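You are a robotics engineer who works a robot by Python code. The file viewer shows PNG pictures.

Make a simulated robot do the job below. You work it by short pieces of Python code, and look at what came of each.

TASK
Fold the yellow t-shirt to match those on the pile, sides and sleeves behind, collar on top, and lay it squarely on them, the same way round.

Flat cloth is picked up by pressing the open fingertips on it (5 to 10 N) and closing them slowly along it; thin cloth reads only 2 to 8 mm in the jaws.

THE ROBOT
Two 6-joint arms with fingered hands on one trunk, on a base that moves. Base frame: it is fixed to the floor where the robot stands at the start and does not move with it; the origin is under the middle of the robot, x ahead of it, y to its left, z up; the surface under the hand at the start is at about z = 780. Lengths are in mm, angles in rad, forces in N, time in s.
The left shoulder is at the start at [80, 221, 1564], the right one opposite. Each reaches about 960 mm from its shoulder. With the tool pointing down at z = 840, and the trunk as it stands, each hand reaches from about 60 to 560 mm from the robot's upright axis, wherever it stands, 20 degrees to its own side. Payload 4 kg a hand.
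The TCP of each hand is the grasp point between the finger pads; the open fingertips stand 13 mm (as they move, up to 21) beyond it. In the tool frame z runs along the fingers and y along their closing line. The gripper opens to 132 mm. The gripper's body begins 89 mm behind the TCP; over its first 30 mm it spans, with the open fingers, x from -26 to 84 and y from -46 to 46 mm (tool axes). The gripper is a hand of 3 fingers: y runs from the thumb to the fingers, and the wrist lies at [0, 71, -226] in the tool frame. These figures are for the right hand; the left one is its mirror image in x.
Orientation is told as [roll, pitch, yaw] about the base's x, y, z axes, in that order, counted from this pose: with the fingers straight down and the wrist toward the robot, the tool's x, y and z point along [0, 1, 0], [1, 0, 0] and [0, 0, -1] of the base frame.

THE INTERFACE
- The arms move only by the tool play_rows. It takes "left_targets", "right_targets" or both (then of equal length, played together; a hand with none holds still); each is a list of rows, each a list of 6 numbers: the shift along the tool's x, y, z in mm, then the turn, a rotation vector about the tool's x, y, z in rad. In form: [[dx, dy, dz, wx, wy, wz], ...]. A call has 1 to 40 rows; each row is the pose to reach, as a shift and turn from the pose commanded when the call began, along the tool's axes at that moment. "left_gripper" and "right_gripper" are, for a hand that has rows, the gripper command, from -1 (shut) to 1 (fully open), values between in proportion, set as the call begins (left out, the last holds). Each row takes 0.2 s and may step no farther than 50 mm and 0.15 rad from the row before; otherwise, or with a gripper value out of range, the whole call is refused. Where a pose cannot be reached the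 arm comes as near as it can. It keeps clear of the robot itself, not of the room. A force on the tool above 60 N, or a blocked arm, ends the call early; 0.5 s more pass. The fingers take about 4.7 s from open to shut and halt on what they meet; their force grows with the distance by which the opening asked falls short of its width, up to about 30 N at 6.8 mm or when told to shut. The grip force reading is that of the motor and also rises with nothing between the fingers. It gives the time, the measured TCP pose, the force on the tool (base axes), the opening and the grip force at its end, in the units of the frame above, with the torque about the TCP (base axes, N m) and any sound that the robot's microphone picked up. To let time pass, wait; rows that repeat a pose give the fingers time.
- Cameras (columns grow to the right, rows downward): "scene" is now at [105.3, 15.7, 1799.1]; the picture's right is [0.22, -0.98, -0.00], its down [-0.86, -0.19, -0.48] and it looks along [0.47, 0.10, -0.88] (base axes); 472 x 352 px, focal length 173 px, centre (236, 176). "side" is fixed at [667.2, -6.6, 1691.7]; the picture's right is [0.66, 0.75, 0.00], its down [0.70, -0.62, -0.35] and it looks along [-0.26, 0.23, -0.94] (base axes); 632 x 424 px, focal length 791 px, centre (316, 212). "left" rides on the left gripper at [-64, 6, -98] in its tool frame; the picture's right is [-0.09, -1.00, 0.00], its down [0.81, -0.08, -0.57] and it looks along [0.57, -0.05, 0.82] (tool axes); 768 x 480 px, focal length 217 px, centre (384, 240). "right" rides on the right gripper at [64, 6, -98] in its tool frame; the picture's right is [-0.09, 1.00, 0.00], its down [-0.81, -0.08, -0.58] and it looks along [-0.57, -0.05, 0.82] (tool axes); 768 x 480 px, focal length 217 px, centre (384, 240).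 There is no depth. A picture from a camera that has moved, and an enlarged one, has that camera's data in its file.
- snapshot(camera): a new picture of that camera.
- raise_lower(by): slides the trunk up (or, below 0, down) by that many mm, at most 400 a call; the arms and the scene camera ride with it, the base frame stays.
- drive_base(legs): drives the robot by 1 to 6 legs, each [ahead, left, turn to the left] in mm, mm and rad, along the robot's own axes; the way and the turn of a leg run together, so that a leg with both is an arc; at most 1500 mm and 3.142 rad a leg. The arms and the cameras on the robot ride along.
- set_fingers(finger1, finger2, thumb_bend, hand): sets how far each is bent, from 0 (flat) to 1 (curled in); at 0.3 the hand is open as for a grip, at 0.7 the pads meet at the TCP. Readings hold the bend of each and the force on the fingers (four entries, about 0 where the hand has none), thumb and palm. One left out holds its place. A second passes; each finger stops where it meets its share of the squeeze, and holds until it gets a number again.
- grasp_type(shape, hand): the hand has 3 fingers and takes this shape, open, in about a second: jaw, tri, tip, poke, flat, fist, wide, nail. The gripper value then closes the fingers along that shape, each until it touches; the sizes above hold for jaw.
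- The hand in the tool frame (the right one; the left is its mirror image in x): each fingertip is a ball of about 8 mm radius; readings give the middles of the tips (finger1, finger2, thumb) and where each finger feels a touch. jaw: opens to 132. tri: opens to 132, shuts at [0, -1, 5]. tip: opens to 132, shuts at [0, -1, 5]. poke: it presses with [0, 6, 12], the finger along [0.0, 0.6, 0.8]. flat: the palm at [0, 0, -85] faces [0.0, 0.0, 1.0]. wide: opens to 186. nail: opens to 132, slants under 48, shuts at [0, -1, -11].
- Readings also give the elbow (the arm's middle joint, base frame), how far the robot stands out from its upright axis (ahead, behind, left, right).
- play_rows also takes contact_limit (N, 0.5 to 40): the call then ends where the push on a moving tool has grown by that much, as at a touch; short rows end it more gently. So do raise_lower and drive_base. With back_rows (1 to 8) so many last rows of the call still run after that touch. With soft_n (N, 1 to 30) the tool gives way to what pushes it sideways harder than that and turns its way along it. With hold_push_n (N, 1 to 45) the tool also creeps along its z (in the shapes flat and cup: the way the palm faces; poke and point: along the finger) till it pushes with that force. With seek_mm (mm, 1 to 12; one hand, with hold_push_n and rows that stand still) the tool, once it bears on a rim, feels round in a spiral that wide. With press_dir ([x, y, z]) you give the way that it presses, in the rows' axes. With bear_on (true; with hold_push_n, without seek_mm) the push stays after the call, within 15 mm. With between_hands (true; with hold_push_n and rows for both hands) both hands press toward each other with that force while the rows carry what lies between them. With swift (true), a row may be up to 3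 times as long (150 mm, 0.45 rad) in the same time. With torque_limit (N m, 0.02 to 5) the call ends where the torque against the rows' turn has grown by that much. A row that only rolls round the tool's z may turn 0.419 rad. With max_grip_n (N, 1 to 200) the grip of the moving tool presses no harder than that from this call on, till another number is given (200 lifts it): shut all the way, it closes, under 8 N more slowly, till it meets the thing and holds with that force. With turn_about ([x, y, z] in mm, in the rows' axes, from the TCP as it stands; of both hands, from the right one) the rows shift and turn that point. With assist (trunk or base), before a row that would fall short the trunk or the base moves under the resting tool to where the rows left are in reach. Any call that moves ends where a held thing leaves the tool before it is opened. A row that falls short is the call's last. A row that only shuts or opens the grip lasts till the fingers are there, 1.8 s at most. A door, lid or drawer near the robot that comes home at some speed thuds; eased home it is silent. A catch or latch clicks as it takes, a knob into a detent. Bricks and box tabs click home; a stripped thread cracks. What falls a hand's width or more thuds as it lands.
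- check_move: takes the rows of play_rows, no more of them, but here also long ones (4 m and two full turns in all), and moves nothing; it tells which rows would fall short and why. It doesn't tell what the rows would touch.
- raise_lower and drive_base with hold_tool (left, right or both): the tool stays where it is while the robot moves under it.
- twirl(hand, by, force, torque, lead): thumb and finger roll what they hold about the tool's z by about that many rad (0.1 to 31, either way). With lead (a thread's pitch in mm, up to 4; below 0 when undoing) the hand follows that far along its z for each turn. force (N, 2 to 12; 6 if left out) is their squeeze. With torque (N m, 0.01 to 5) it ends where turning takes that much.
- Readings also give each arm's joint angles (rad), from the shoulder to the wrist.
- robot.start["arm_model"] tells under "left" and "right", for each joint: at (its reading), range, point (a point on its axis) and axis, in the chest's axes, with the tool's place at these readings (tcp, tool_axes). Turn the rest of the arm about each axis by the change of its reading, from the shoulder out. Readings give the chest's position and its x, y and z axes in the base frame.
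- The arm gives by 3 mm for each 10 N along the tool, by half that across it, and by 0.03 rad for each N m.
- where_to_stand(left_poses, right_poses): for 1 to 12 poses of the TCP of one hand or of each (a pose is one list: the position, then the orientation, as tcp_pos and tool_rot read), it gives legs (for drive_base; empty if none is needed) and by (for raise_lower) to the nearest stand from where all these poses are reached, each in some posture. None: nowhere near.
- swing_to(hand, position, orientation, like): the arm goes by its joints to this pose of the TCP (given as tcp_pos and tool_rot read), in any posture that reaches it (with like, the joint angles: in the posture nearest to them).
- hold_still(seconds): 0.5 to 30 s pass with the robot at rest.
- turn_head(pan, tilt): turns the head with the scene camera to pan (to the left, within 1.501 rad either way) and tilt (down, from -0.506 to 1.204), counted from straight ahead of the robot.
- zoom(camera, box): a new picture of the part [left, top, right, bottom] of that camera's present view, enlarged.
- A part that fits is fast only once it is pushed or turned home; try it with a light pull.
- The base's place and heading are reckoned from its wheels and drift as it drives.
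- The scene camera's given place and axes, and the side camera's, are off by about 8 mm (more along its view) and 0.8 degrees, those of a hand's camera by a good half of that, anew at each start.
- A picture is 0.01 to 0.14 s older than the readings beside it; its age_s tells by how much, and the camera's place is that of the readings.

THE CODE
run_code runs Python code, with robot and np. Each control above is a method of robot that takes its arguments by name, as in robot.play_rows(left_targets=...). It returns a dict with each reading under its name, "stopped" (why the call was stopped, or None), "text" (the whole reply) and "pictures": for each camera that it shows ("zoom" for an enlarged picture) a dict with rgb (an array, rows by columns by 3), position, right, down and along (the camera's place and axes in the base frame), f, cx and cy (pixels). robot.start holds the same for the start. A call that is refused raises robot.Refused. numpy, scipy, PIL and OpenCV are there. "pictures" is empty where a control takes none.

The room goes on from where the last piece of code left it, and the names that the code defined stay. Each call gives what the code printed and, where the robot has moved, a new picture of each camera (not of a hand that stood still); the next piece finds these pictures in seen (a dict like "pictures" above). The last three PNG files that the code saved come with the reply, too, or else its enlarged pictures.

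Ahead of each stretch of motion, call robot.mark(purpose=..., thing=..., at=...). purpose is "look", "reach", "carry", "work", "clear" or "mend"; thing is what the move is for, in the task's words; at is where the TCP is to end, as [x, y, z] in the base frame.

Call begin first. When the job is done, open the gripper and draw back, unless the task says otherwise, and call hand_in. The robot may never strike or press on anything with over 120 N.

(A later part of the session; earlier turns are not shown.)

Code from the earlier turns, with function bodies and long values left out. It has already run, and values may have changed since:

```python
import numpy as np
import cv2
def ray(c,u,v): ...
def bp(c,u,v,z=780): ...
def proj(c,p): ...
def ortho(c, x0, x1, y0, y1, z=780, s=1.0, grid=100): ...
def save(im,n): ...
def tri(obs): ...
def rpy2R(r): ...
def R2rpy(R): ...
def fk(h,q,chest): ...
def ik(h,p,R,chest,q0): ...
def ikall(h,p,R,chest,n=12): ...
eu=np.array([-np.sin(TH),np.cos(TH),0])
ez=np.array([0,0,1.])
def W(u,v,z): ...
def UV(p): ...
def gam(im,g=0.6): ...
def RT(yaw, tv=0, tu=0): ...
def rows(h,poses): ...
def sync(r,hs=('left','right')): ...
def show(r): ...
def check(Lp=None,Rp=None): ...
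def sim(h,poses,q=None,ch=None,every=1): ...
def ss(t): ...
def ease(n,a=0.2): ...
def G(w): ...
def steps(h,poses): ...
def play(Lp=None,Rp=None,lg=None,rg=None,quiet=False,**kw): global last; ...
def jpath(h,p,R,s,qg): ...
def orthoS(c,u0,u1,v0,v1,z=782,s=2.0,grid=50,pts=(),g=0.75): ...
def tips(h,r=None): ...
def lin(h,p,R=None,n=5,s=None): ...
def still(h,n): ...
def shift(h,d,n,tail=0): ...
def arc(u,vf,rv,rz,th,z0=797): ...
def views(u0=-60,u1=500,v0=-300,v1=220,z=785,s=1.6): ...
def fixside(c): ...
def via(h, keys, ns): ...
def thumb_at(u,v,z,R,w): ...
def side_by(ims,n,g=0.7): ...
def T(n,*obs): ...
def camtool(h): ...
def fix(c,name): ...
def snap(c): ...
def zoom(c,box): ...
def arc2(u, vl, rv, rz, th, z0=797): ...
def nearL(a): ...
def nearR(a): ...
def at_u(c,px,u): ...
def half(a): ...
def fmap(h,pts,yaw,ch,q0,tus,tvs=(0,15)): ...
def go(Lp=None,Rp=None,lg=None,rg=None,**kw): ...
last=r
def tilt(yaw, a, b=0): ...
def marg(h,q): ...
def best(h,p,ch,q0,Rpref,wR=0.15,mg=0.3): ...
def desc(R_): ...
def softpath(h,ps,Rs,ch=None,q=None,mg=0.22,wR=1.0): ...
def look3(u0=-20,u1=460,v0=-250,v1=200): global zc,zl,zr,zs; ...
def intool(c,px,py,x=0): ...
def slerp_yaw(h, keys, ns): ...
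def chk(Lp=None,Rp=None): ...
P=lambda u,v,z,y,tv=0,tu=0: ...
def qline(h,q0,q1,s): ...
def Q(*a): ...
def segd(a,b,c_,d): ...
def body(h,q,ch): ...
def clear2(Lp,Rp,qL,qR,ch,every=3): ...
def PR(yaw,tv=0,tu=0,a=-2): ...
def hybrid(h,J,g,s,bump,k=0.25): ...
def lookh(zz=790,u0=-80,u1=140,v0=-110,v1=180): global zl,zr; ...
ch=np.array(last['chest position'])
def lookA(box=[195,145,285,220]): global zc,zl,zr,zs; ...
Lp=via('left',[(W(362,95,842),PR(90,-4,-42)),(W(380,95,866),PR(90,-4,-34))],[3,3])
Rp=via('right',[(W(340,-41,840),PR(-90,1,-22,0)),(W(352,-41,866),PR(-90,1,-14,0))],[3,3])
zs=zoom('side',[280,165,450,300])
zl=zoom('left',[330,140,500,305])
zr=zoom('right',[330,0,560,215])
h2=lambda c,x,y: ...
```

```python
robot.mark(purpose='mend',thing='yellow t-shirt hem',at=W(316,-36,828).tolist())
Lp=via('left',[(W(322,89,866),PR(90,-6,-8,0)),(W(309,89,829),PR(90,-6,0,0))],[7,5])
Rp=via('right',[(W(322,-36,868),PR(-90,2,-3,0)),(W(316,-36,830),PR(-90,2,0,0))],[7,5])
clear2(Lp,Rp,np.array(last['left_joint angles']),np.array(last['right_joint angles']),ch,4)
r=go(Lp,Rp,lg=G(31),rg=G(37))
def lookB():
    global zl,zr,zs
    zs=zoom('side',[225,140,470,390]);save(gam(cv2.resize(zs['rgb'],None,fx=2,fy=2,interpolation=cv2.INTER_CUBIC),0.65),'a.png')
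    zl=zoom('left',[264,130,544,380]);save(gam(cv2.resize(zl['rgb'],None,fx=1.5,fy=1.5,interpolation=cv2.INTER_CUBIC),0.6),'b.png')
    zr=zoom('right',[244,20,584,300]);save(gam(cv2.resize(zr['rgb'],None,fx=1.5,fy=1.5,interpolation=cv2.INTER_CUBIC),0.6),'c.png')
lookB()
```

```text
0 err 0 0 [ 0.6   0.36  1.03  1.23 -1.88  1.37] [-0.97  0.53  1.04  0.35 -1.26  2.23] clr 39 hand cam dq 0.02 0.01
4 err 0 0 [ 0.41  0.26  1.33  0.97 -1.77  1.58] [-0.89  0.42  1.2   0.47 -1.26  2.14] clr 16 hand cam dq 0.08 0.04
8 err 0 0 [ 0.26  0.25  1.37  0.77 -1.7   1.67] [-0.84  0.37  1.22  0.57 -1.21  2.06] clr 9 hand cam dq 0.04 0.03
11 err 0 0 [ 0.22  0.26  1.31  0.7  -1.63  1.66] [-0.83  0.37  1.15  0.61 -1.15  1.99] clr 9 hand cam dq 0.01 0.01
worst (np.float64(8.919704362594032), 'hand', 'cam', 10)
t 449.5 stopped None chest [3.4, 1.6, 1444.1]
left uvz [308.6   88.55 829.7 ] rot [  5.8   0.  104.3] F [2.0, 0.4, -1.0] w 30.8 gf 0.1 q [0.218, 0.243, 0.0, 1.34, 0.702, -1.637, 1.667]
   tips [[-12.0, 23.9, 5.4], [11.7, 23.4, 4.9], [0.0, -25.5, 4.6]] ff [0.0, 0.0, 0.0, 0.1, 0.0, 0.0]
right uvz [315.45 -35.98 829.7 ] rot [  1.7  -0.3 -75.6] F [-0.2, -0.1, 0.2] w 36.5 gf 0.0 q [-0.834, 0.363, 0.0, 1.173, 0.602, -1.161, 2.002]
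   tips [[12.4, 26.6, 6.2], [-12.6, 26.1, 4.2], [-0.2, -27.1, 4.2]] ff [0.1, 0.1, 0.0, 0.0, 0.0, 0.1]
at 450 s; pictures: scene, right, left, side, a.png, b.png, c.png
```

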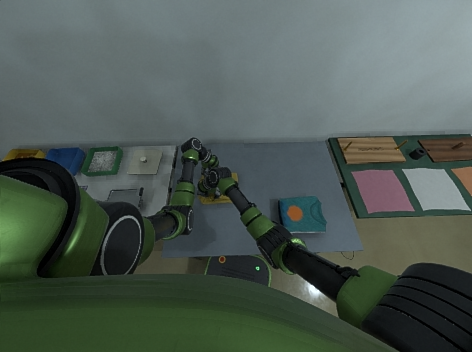

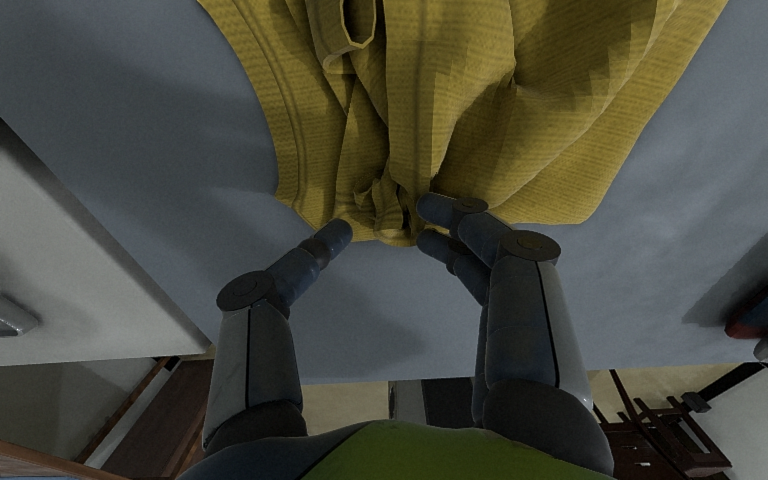

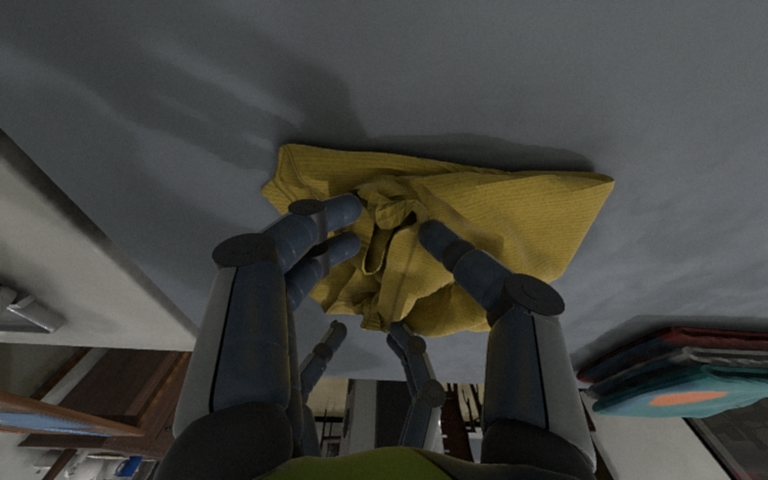

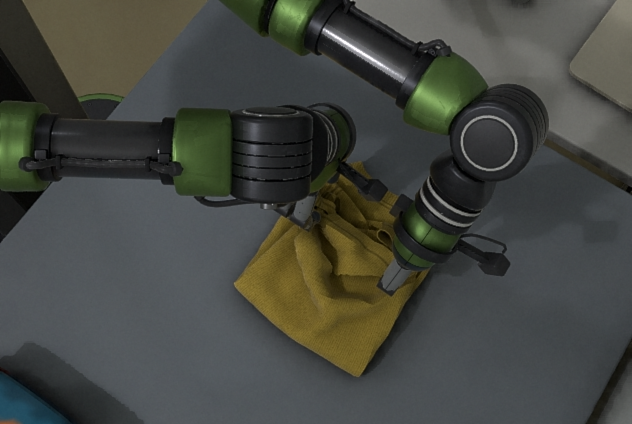

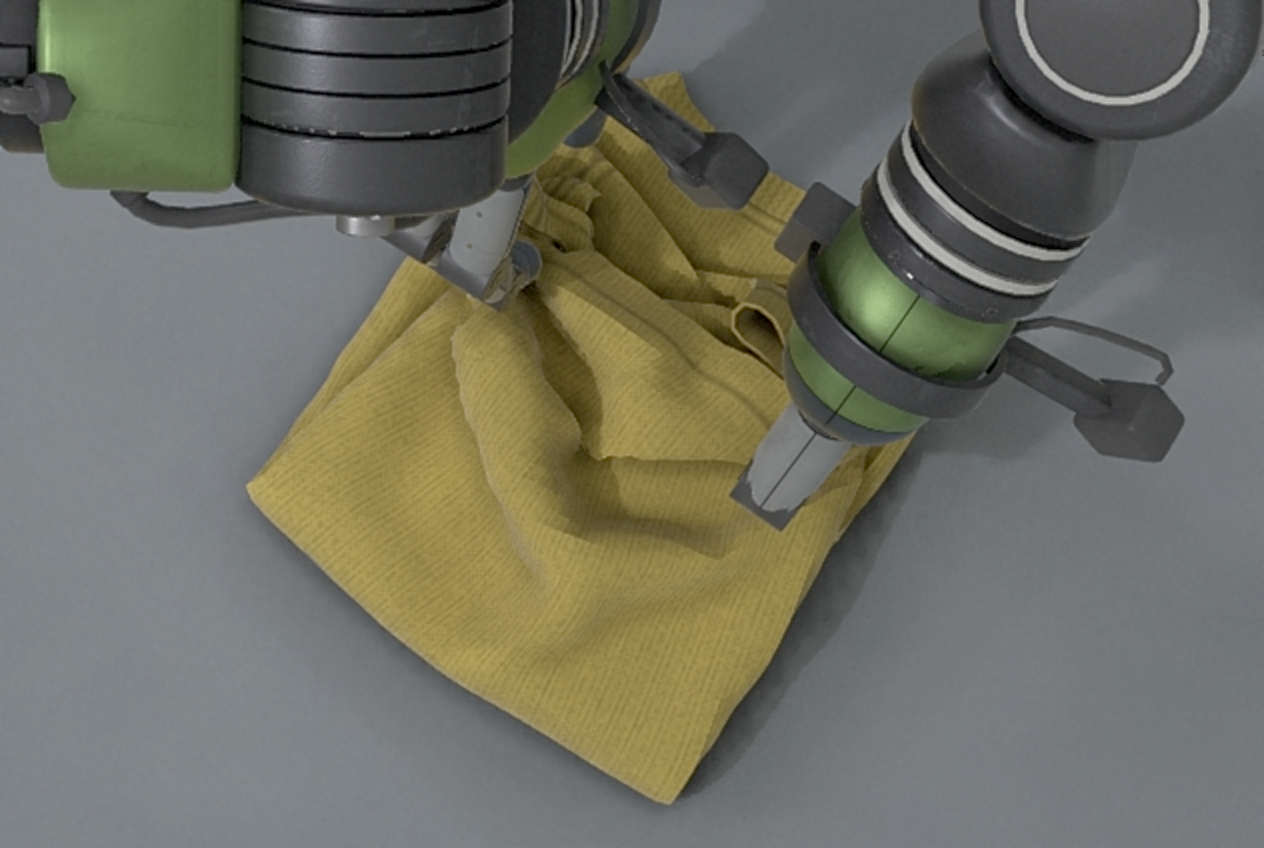

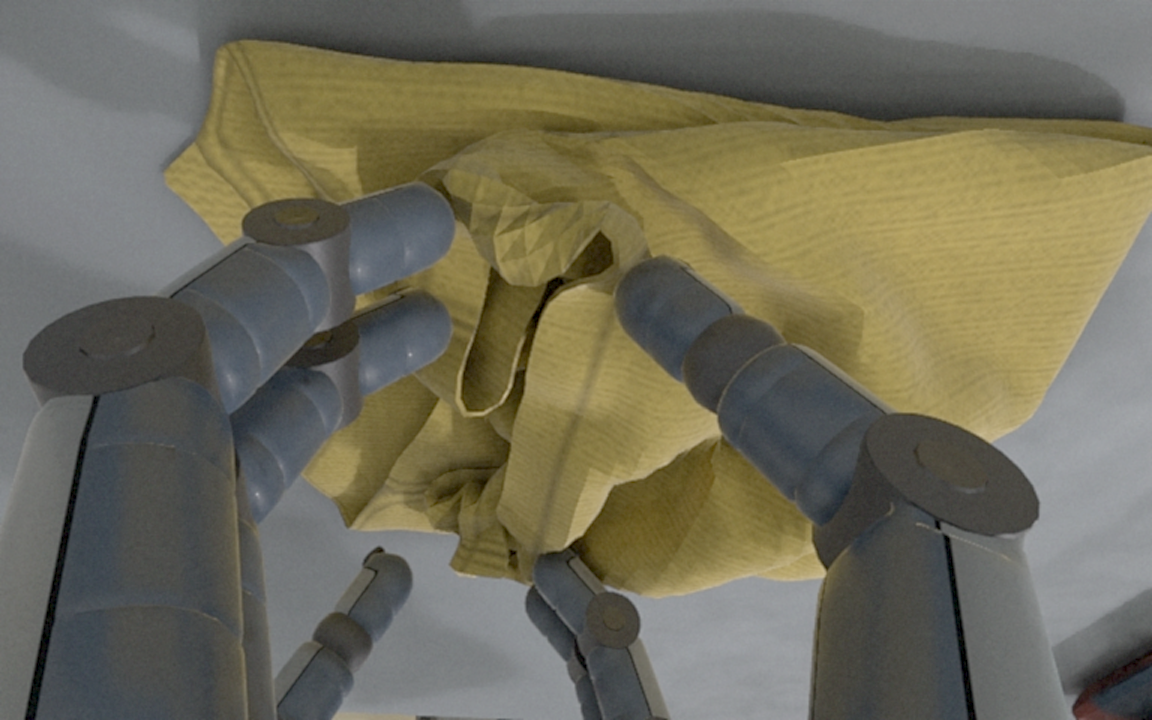

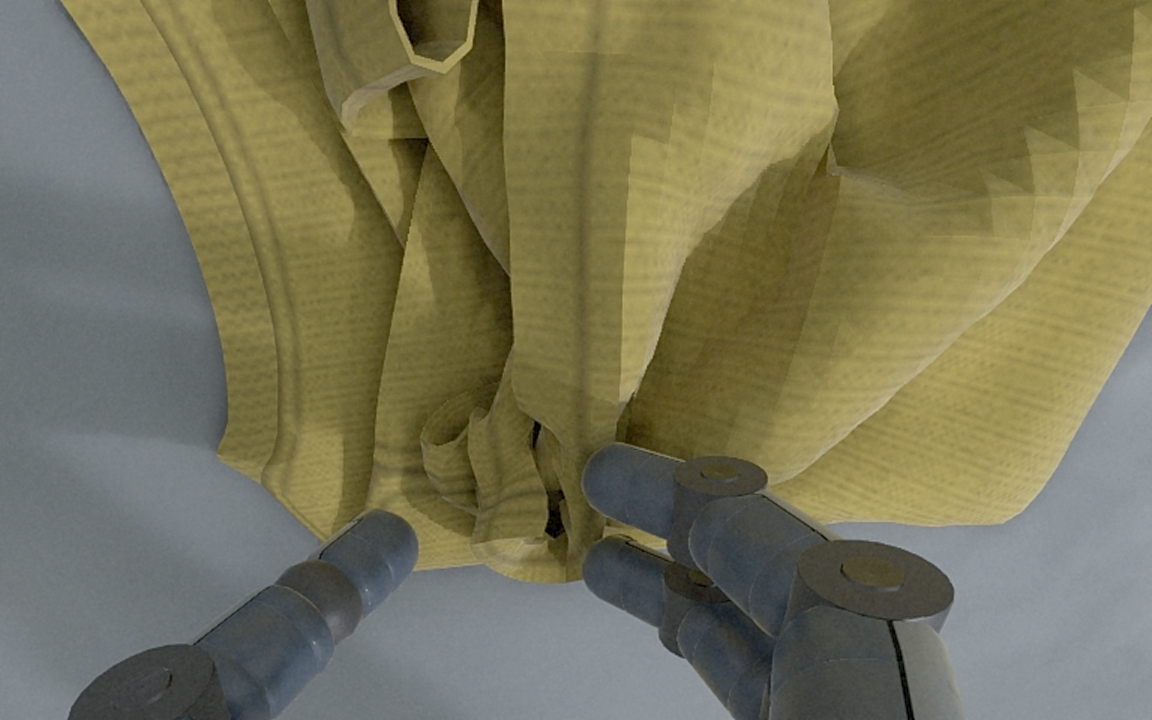

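```python
h15=lambda c,x,y:(c,x/1.5,y/1.5)
T('near flap tip',h15(zl,452,570),h15(zr,475,542))
T('front kink',h15(zl,498,510),h15(zr,515,405))
T('far flap tip',h15(zl,475,413),h15(zr,440,70))
T('near knot',h15(zl,425,500),h15(zr,420,440))
print(tips('left').round(),tips('right').round())
for z in (810,818,826): print(z,UV(bp(zl,530/1.5,283/1.5,z)).round(),UV(bp(zl,605/1.5,203/1.5,z)).round(),UV(bp(zl,560/1.5,290/1.5,z)).round())
```

```text
near flap tip [321.99 -38.55 821.  ] [1.5, 1.5]
front kink [309.41  -8.01 816.5 ] [0.9, 0.9]
far flap tip [317.67  45.76 823.7 ] [1.8, 1.8]
near knot [332.64 -16.67 808.9 ] [1.2, 1.2]
[[333. 100. 823.]
 [332.  76. 826.]
 [283.  88. 825.]] [[289. -23. 824.]
 [289. -48. 825.]
 [343. -36. 825.]]
810 [309.  76. 810.] [296.  98. 810.] [302.  75. 810.]
818 [310.  82. 818.] [298. 103. 818.] [303.  81. 818.]
826 [311.  89. 826.] [299. 108. 826.] [304.  87. 826.]
at 450 s; pictures: none, as the robot has not moved
```

```python
r=go(lin('left',W(310,88,819),None,3),lin('right',W(314,-33,818),None,3))
r=play(still('left',6),still('right',6),lg=-1,rg=-1,max_grip_n=12)
lookB()
```

```text
t 450.6 stopped None chest [3.3, 1.7, 1444.1]
left uvz [309.96  87.65 819.5 ] rot [  5.8   0.  104.4] F [2.2, 0.5, -0.6] w 30.8 gf 0.1 q [0.222, 0.244, 0.0, 1.309, 0.702, -1.614, 1.646]
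   tips [[-12.0, 23.9, 5.4], [11.7, 23.4, 4.9], [0.0, -25.5, 4.6]] ff [0.0, 0.0, 0.0, 0.0, 0.1, 0.1]
right uvz [313.6  -32.73 818.7 ] rot [  1.7  -0.3 -75.6] F [-0.7, -0.3, 0.3] w 36.5 gf 0.0 q [-0.827, 0.374, 0.0, 1.122, 0.614, -1.133, 1.972]
   tips [[12.4, 25.5, 6.2], [-12.6, 26.1, 4.2], [-0.2, -27.1, 4.2]] ff [0.0, 0.0, 0.0, 0.0, 0.0, 0.0]
t 453.8 stopped None chest [3.3, 1.7, 1444.1]
left uvz [309.86  87.63 819.5 ] rot [  5.8   0.  104.4] F [2.2, 0.9, -0.4] w 0.0 gf 11.9 q [0.222, 0.244, 0.0, 1.309, 0.702, -1.614, 1.646]
   tips [[-12.2, 6.3, 6.9], [11.7, 5.4, 5.3], [-0.3, -5.3, 4.7]] ff [0.0, 0.1, 0.0, 0.1, 0.0, 0.1]
right uvz [313.36 -33.   818.3 ] rot [  1.7  -0.3 -75.6] F [-0.5, 0.0, 0.6] w 0.0 gf 12.0 q [-0.827, 0.374, 0.0, 1.122, 0.614, -1.131, 1.97]
   tips [[11.7, 2.8, 6.6], [-11.4, 6.6, 5.7], [0.6, -6.7, 4.9]] ff [0.1, 0.1, 0.0, 0.0, 0.0, 0.1]
at 456 s; pictures: scene, right, left, side, a.png, b.png, c.png
```

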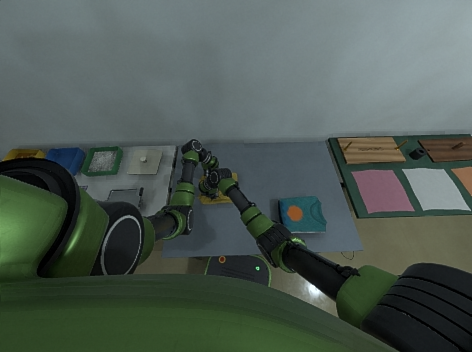

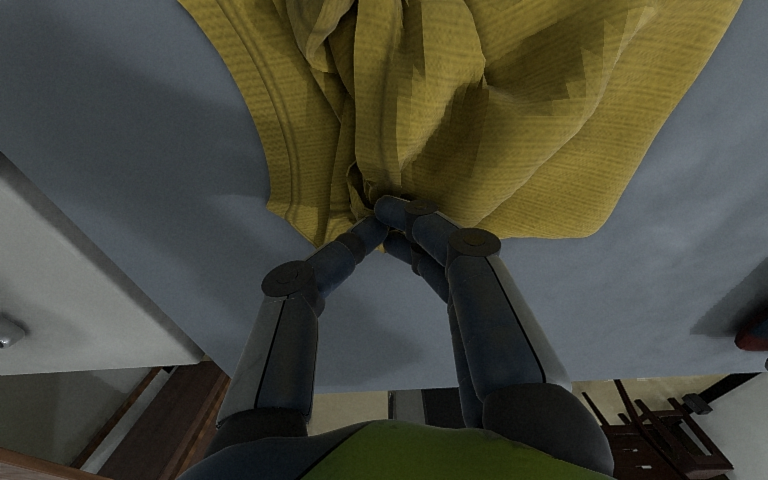

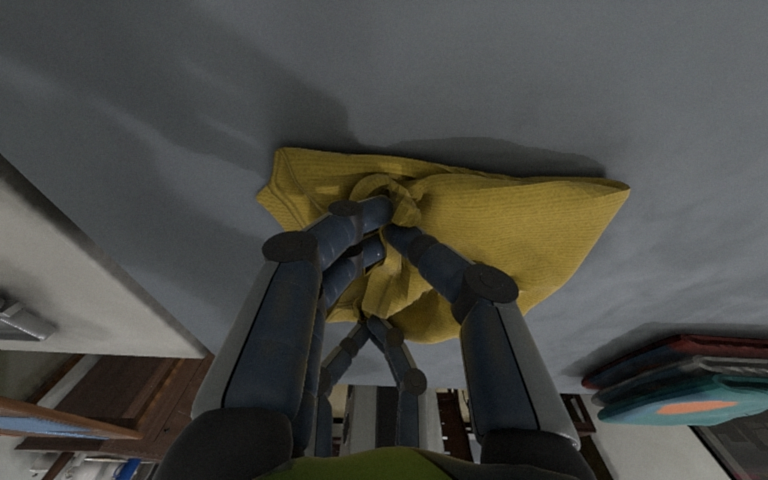

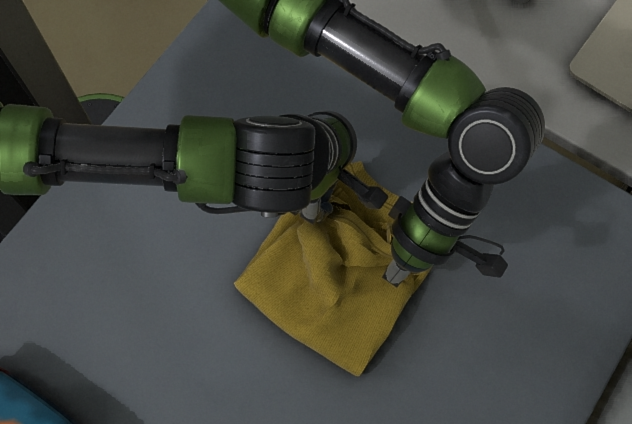

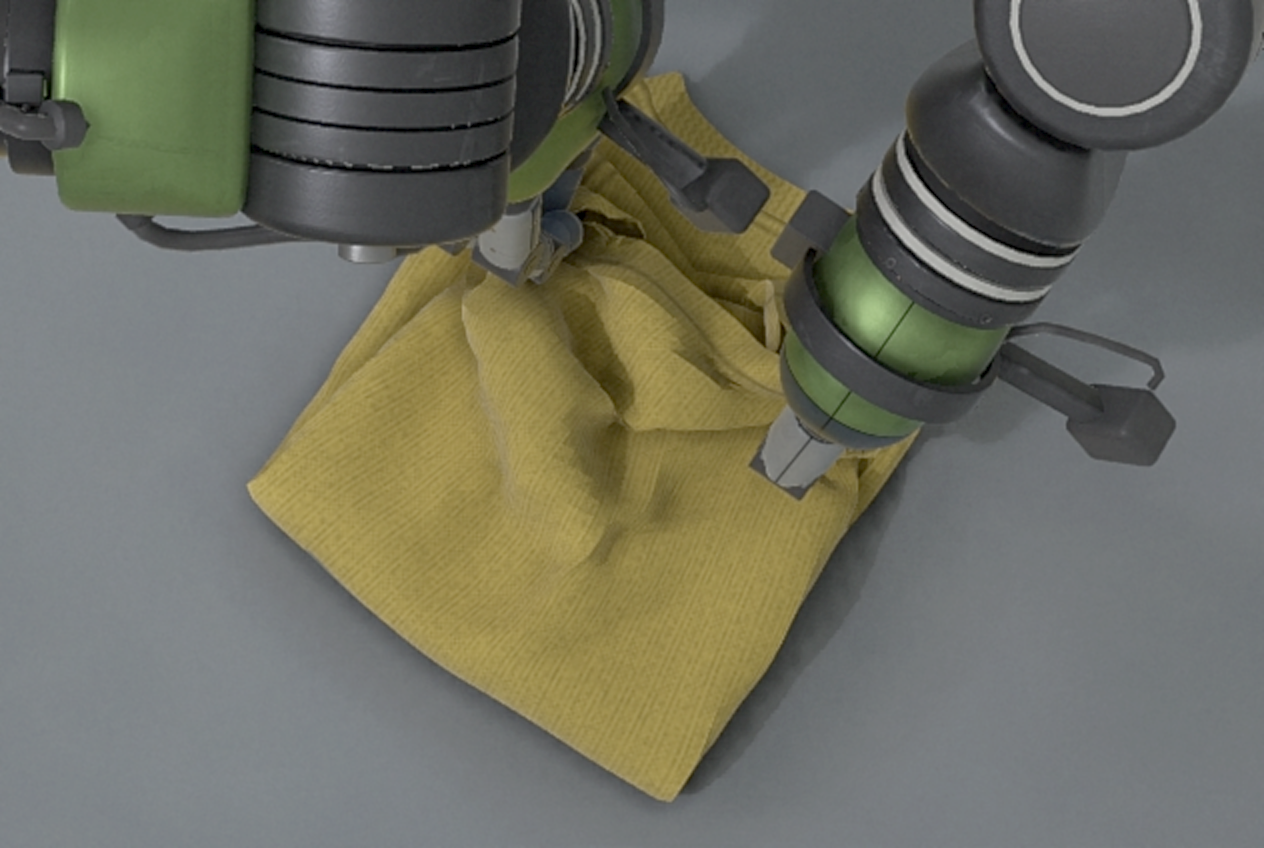

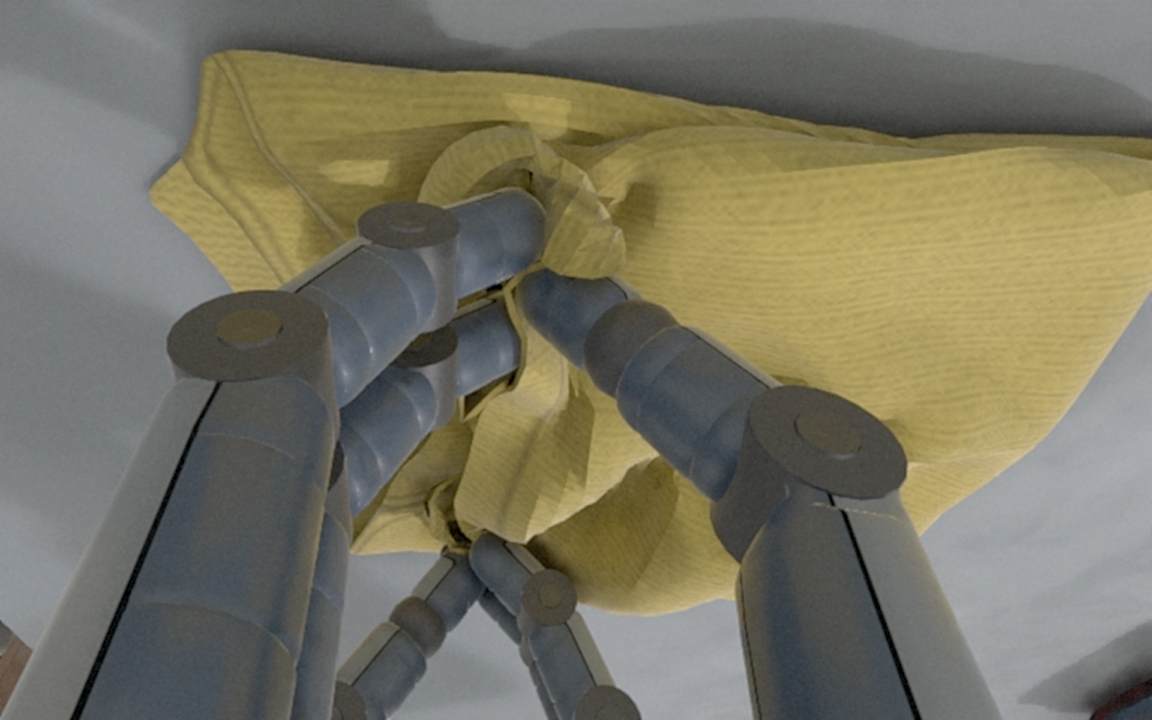

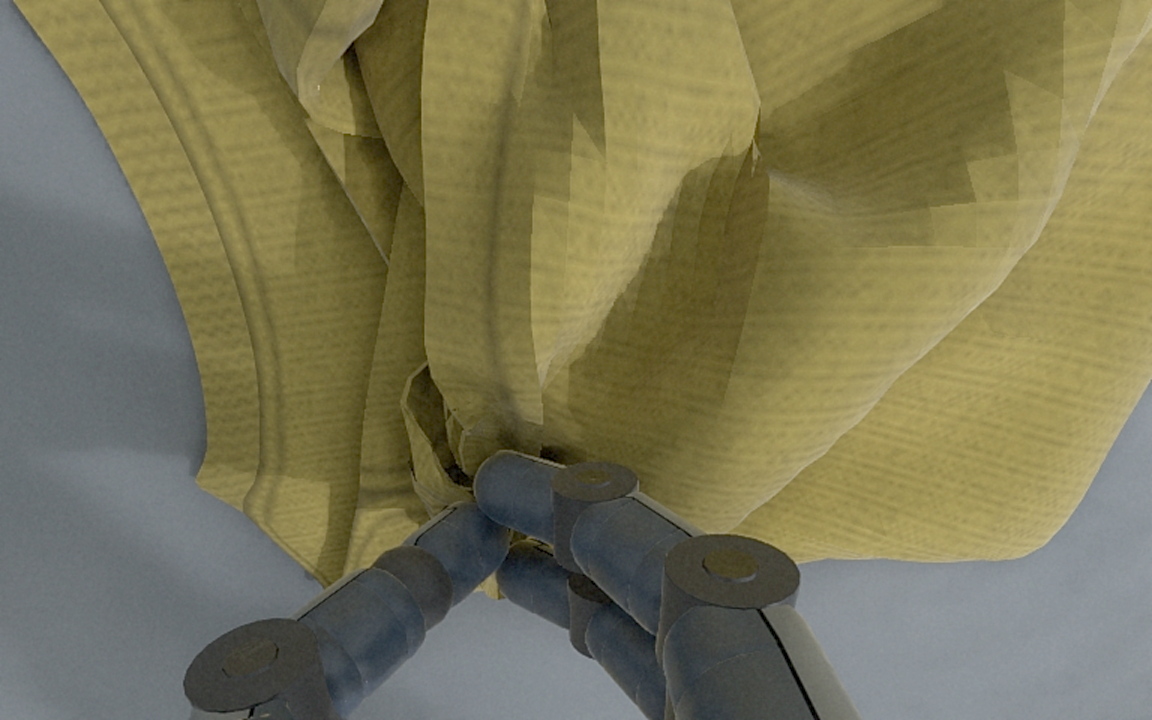

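```python
Lp=via('left',[(W(326,90,827),PR(90,-6,-14,0)),(W(350,93,824),PR(90,-5,-32,0))],[4,5])
Rp=via('right',[(W(329,-36,826),PR(-90,2,-8,0)),(W(352,-39,822),PR(-90,1,-16,0))],[4,5])
clear2(Lp,Rp,np.array(last['left_joint angles']),np.array(last['right_joint angles']),ch,4)
r=go(Lp,Rp)
lookB()
```

```text
0 err 0 0 [ 0.24  0.26  1.27  0.73 -1.62  1.62] [-0.83  0.39  1.1   0.6  -1.12  1.98] clr 6 hand cam dq 0.04 0.03
4 err 0 0 [ 0.41  0.29  1.16  0.99 -1.7   1.47] [-0.92  0.48  0.99  0.43 -1.14  2.12] clr 12 hand cam dq 0.06 0.04
8 err 0 0 [ 0.53  0.37  0.92  1.17 -1.77  1.29] [-0.98  0.6   0.78  0.34 -1.11  2.19] clr 17 hand cam dq 0.03 0.02
worst (np.float64(5.604810633790223), 'hand', 'cam', 0)
t 463.0 stopped None chest [3.3, 2.6, 1444.1]
left uvz [349.62  93.15 824.6 ] rot [  5.5  31.7 107.2] F [3.8, 1.1, -2.2] w 0.0 gf 11.7 q [0.532, 0.342, 0.0, 0.972, 1.178, -1.772, 1.309]
   tips [[-12.2, 6.3, 6.9], [11.7, 5.4, 5.3], [-0.3, -5.3, 4.7]] ff [0.1, 0.0, 0.0, 0.0, 0.0, 0.0]
right uvz [352.18 -38.44 822.1 ] rot [  0.7 -16.2 -76.1] F [-0.9, -0.5, 0.3] w 0.0 gf 12.4 q [-0.979, 0.59, 0.0, 0.815, 0.328, -1.127, 2.201]
   tips [[11.7, 2.8, 6.6], [-11.4, 6.6, 5.7], [0.6, -6.7, 4.9]] ff [0.1, 0.0, 0.0, 0.1, 0.1, 0.0]
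at 465 s; pictures: scene, right, left, side, a.png, b.png, c.png
```

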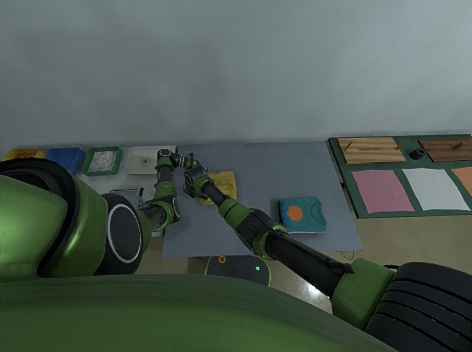

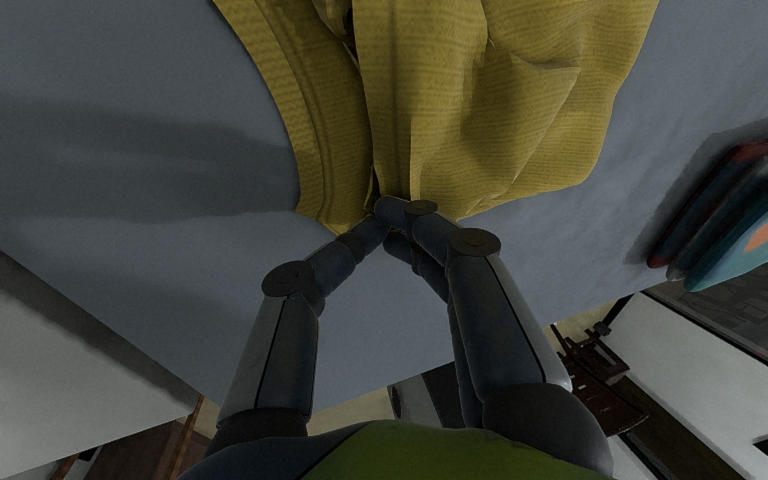

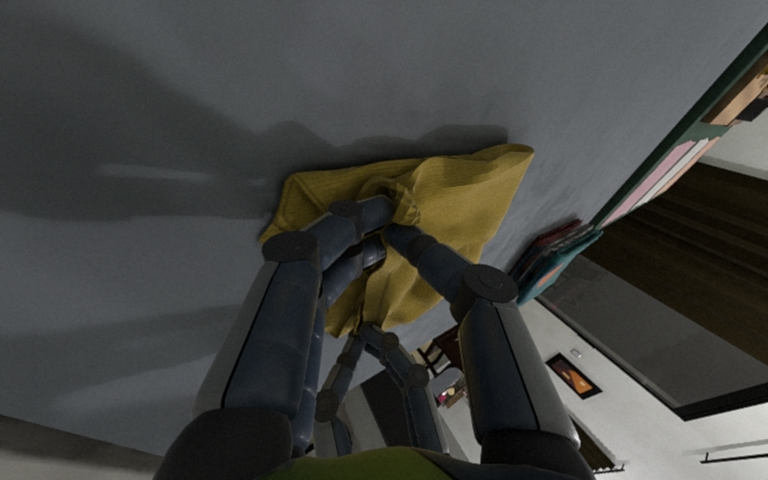

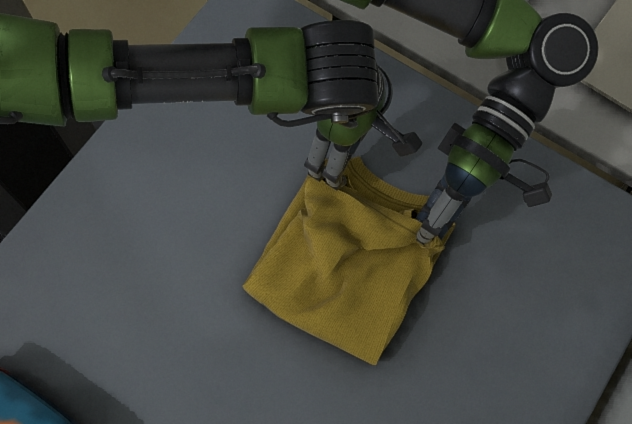

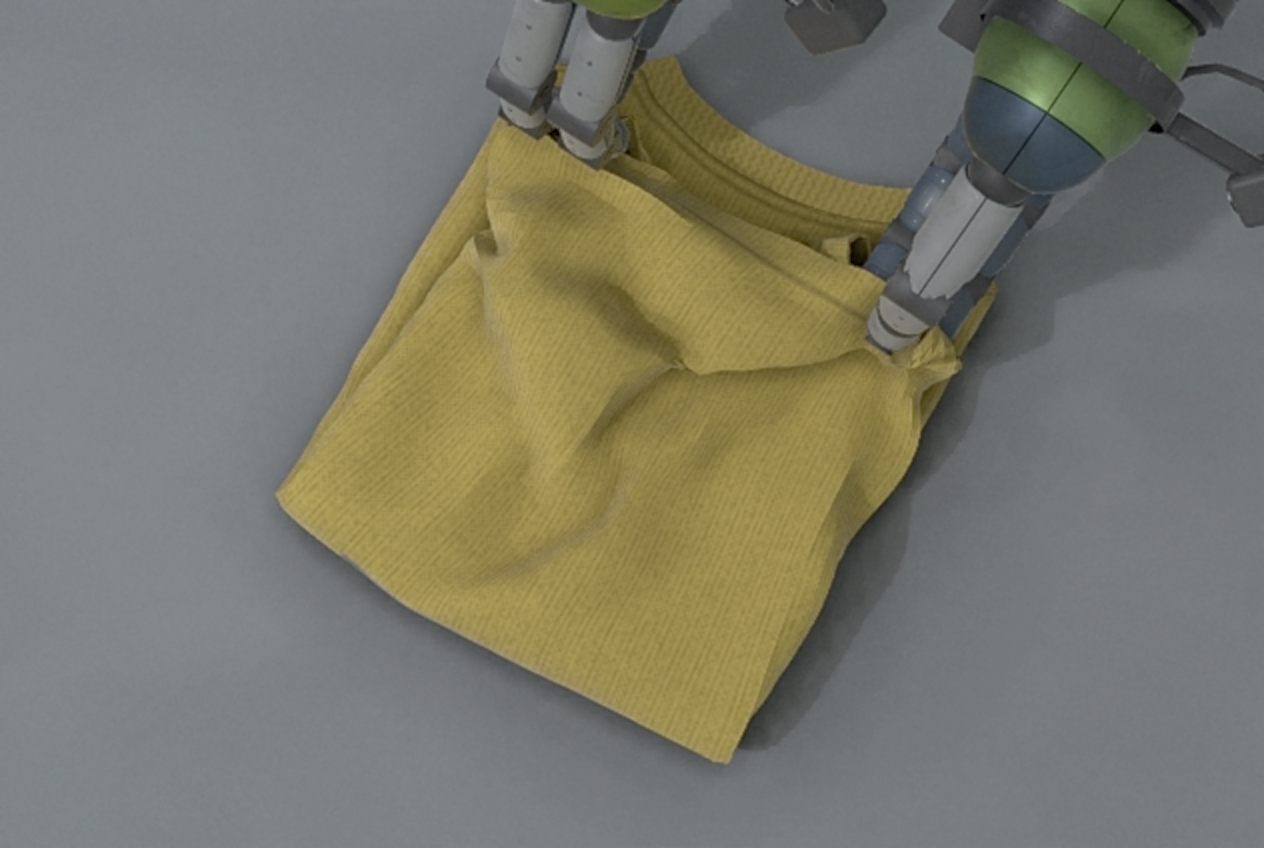

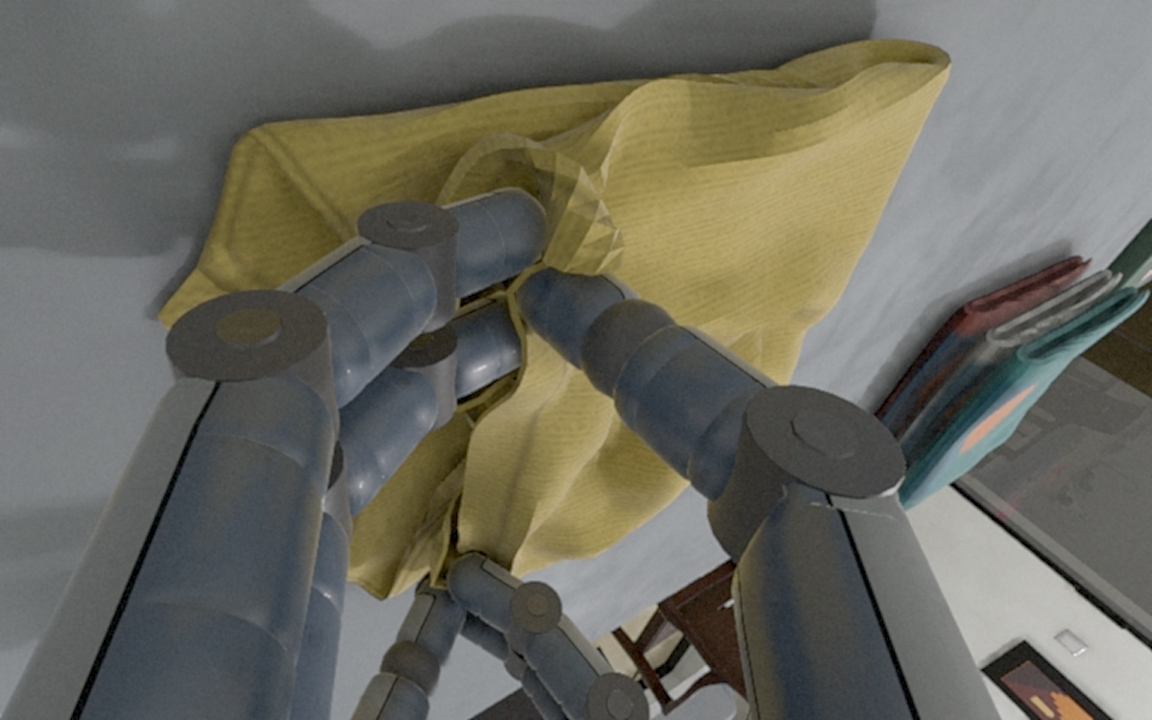

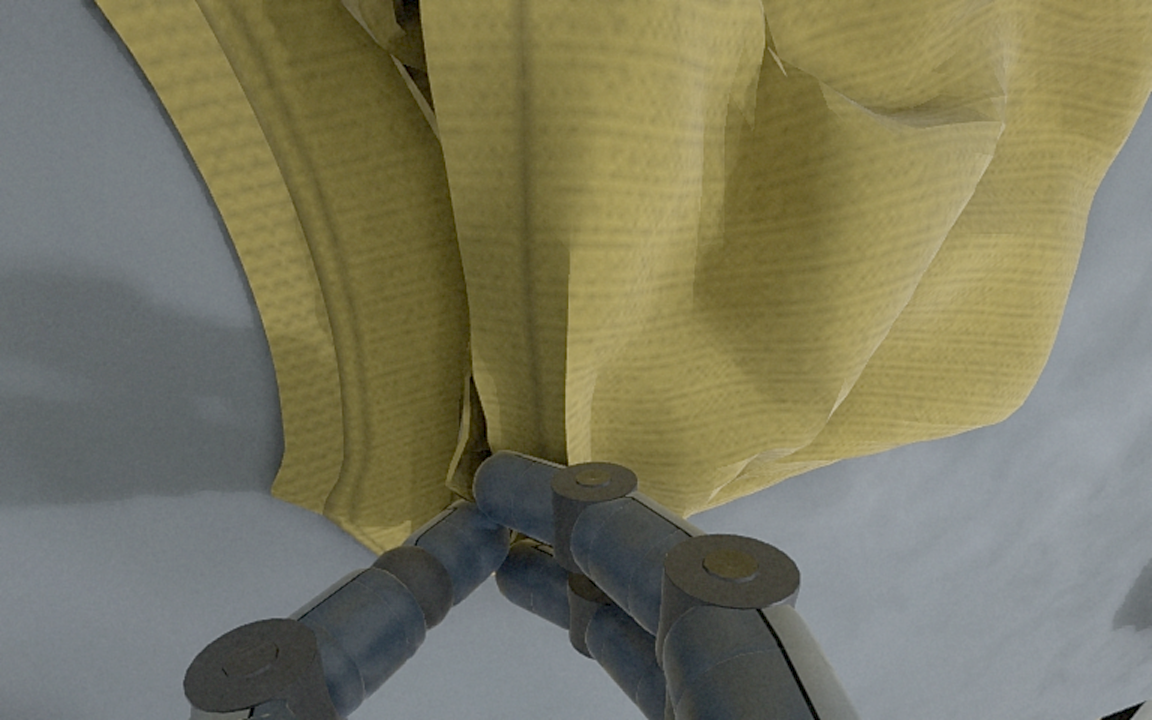

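```python
zs=zoom('side',[200,110,500,410]);save(orthoS(zs,140,440,-110,160,z=795,s=3.4,grid=20),'a.png')
zl=zoom('left',[244,130,564,370]);zr=zoom('right',[244,0,664,270]);side_by([zl['rgb'],zr['rgb']],'b.png',0.6)
```

```text
at 470 s; pictures: a.png, b.png
```

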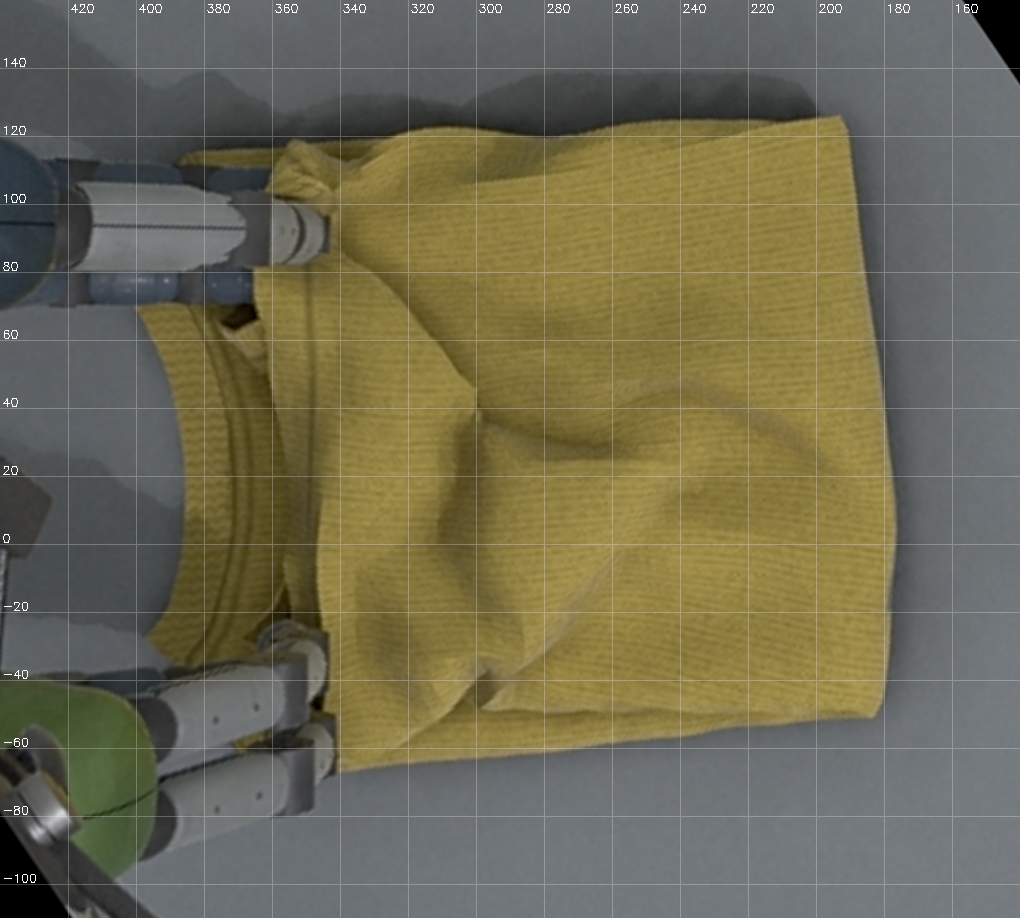

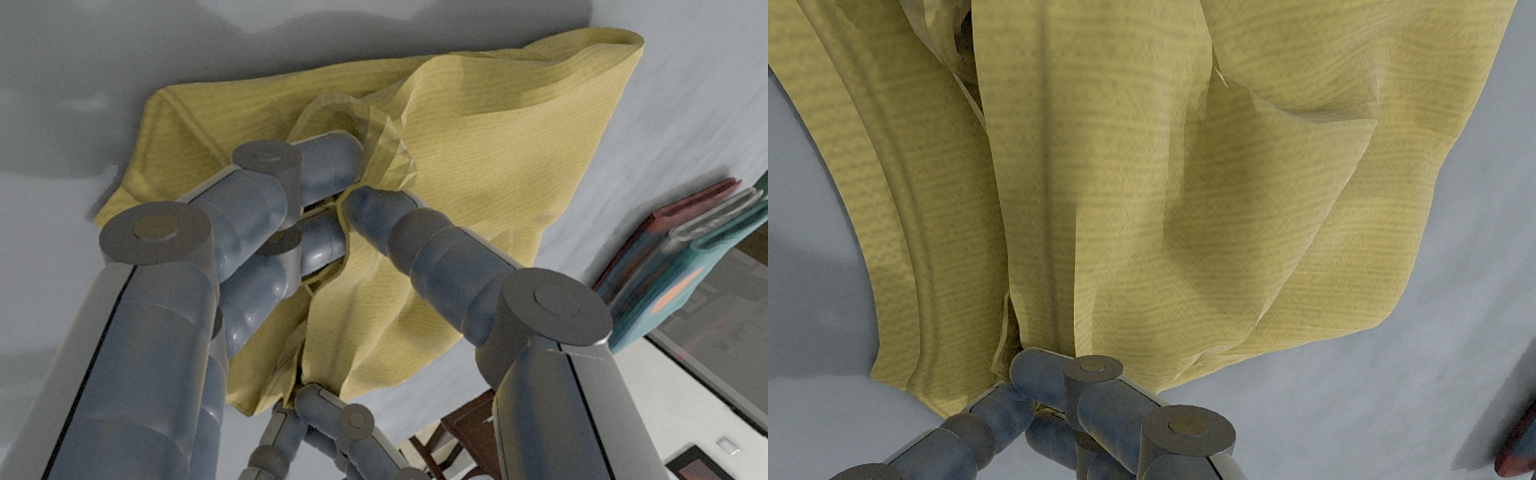

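```python
r=go(lin('left',W(352,92,821),None,2),lin('right',W(356,-39,818),None,2),quiet=True)
robot.mark(purpose='reach',thing='yellow t-shirt',at=W(352,-42,806).tolist())
r=go(shift('left',ez*5+eu*4,2,3),shift('right',ez*3+eu*3,2,3),lg=G(30),rg=G(30),quiet=True)
Lp=via('left',[(W(376,92,834),PR(90,-5,-26,0)),(W(363,91,842),PR(93,-3,0,-1))],[3,6])
Rp=via('right',[(W(370,-40,830),PR(-90,1,-12,0)),(W(353,-42,840),PR(-87,1,0,1))],[3,6])
clear2(Lp,Rp,np.array(last['left_joint angles']),np.array(last['right_joint angles']),ch,4)
r=go(Lp,Rp)
def lookP(zz=792):
    global zl,zr,zs
    zl=zoom('left',[184,60,584,400]);zr=zoom('right',[184,20,584,340])
    tp=[t for h in('left','right') for t in tips(h)]
    side_by([orthoS(zl,260,440,-100,150,z=zz,s=3.6,pts=tp,grid=20),orthoS(zr,260,440,-100,150,z=zz,s=3.6,pts=tp,grid=20)],'b.png',1)
    a_=zoom('left',[244,120,544,360]);b_=zoom('right',[224,60,544,290])
    save(gam(cv2.resize(a_['rgb'],None,fx=1.5,fy=1.5,interpolation=cv2.INTER_CUBIC),0.6),'a.png');save(gam(cv2.resize(b_['rgb'],None,fx=1.5,fy=1.5,interpolation=cv2.INTER_CUBIC),0.6),'c.png')
    return a_,b_
za,zb=lookP()
```

```text
0 err 0 0 [ 0.55  0.36  0.94  1.16 -1.79  1.3 ] [-0.99  0.62  0.75  0.35 -1.09  2.19] clr 17 hand cam dq 0.03 0.02
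4 err 0 0 [ 0.49  0.29  1.2   0.97 -1.76  1.45] [-0.95  0.53  0.93  0.47 -1.12  2.13] clr 16 hand cam dq 0.09 0.06
8 err 0 0 [ 0.35  0.22  1.39  0.71 -1.68  1.6 ] [-0.89  0.45  1.07  0.6  -1.15  2.01] clr 11 hand cam dq 0.03 0.01
worst (np.float64(10.807757834628816), 'hand', 'cam', 8)
t 479.0 stopped None chest [3.1, 1.9, 1444.1]
left uvz [362.61  90.76 842.3 ] rot [  2.7   0.8 107.2] F [2.1, 1.2, -1.7] w 31.5 gf 0.2 q [0.344, 0.208, 0.0, 1.426, 0.714, -1.681, 1.607]
   tips [[-11.7, 23.4, 4.9], [12.3, 23.0, 5.3], [0.6, -24.3, 4.3]] ff [0.0, 0.0, 0.1, 0.0, 0.0, 0.1]
right uvz [352.85 -41.89 840.5 ] rot [  0.8  -1.3 -73. ] F [-0.5, -0.1, -0.4] w 30.8 gf 0.1 q [-0.897, 0.436, 0.0, 1.094, 0.588, -1.166, 2.028]
   tips [[11.9, 23.0, 4.4], [-12.2, 22.9, 4.0], [-0.5, -24.5, 4.2]] ff [0.0, 0.0, 0.1, 0.0, 0.0, 0.0]
at 479 s; pictures: scene, right, left, side, b.png, a.png, c.png
```

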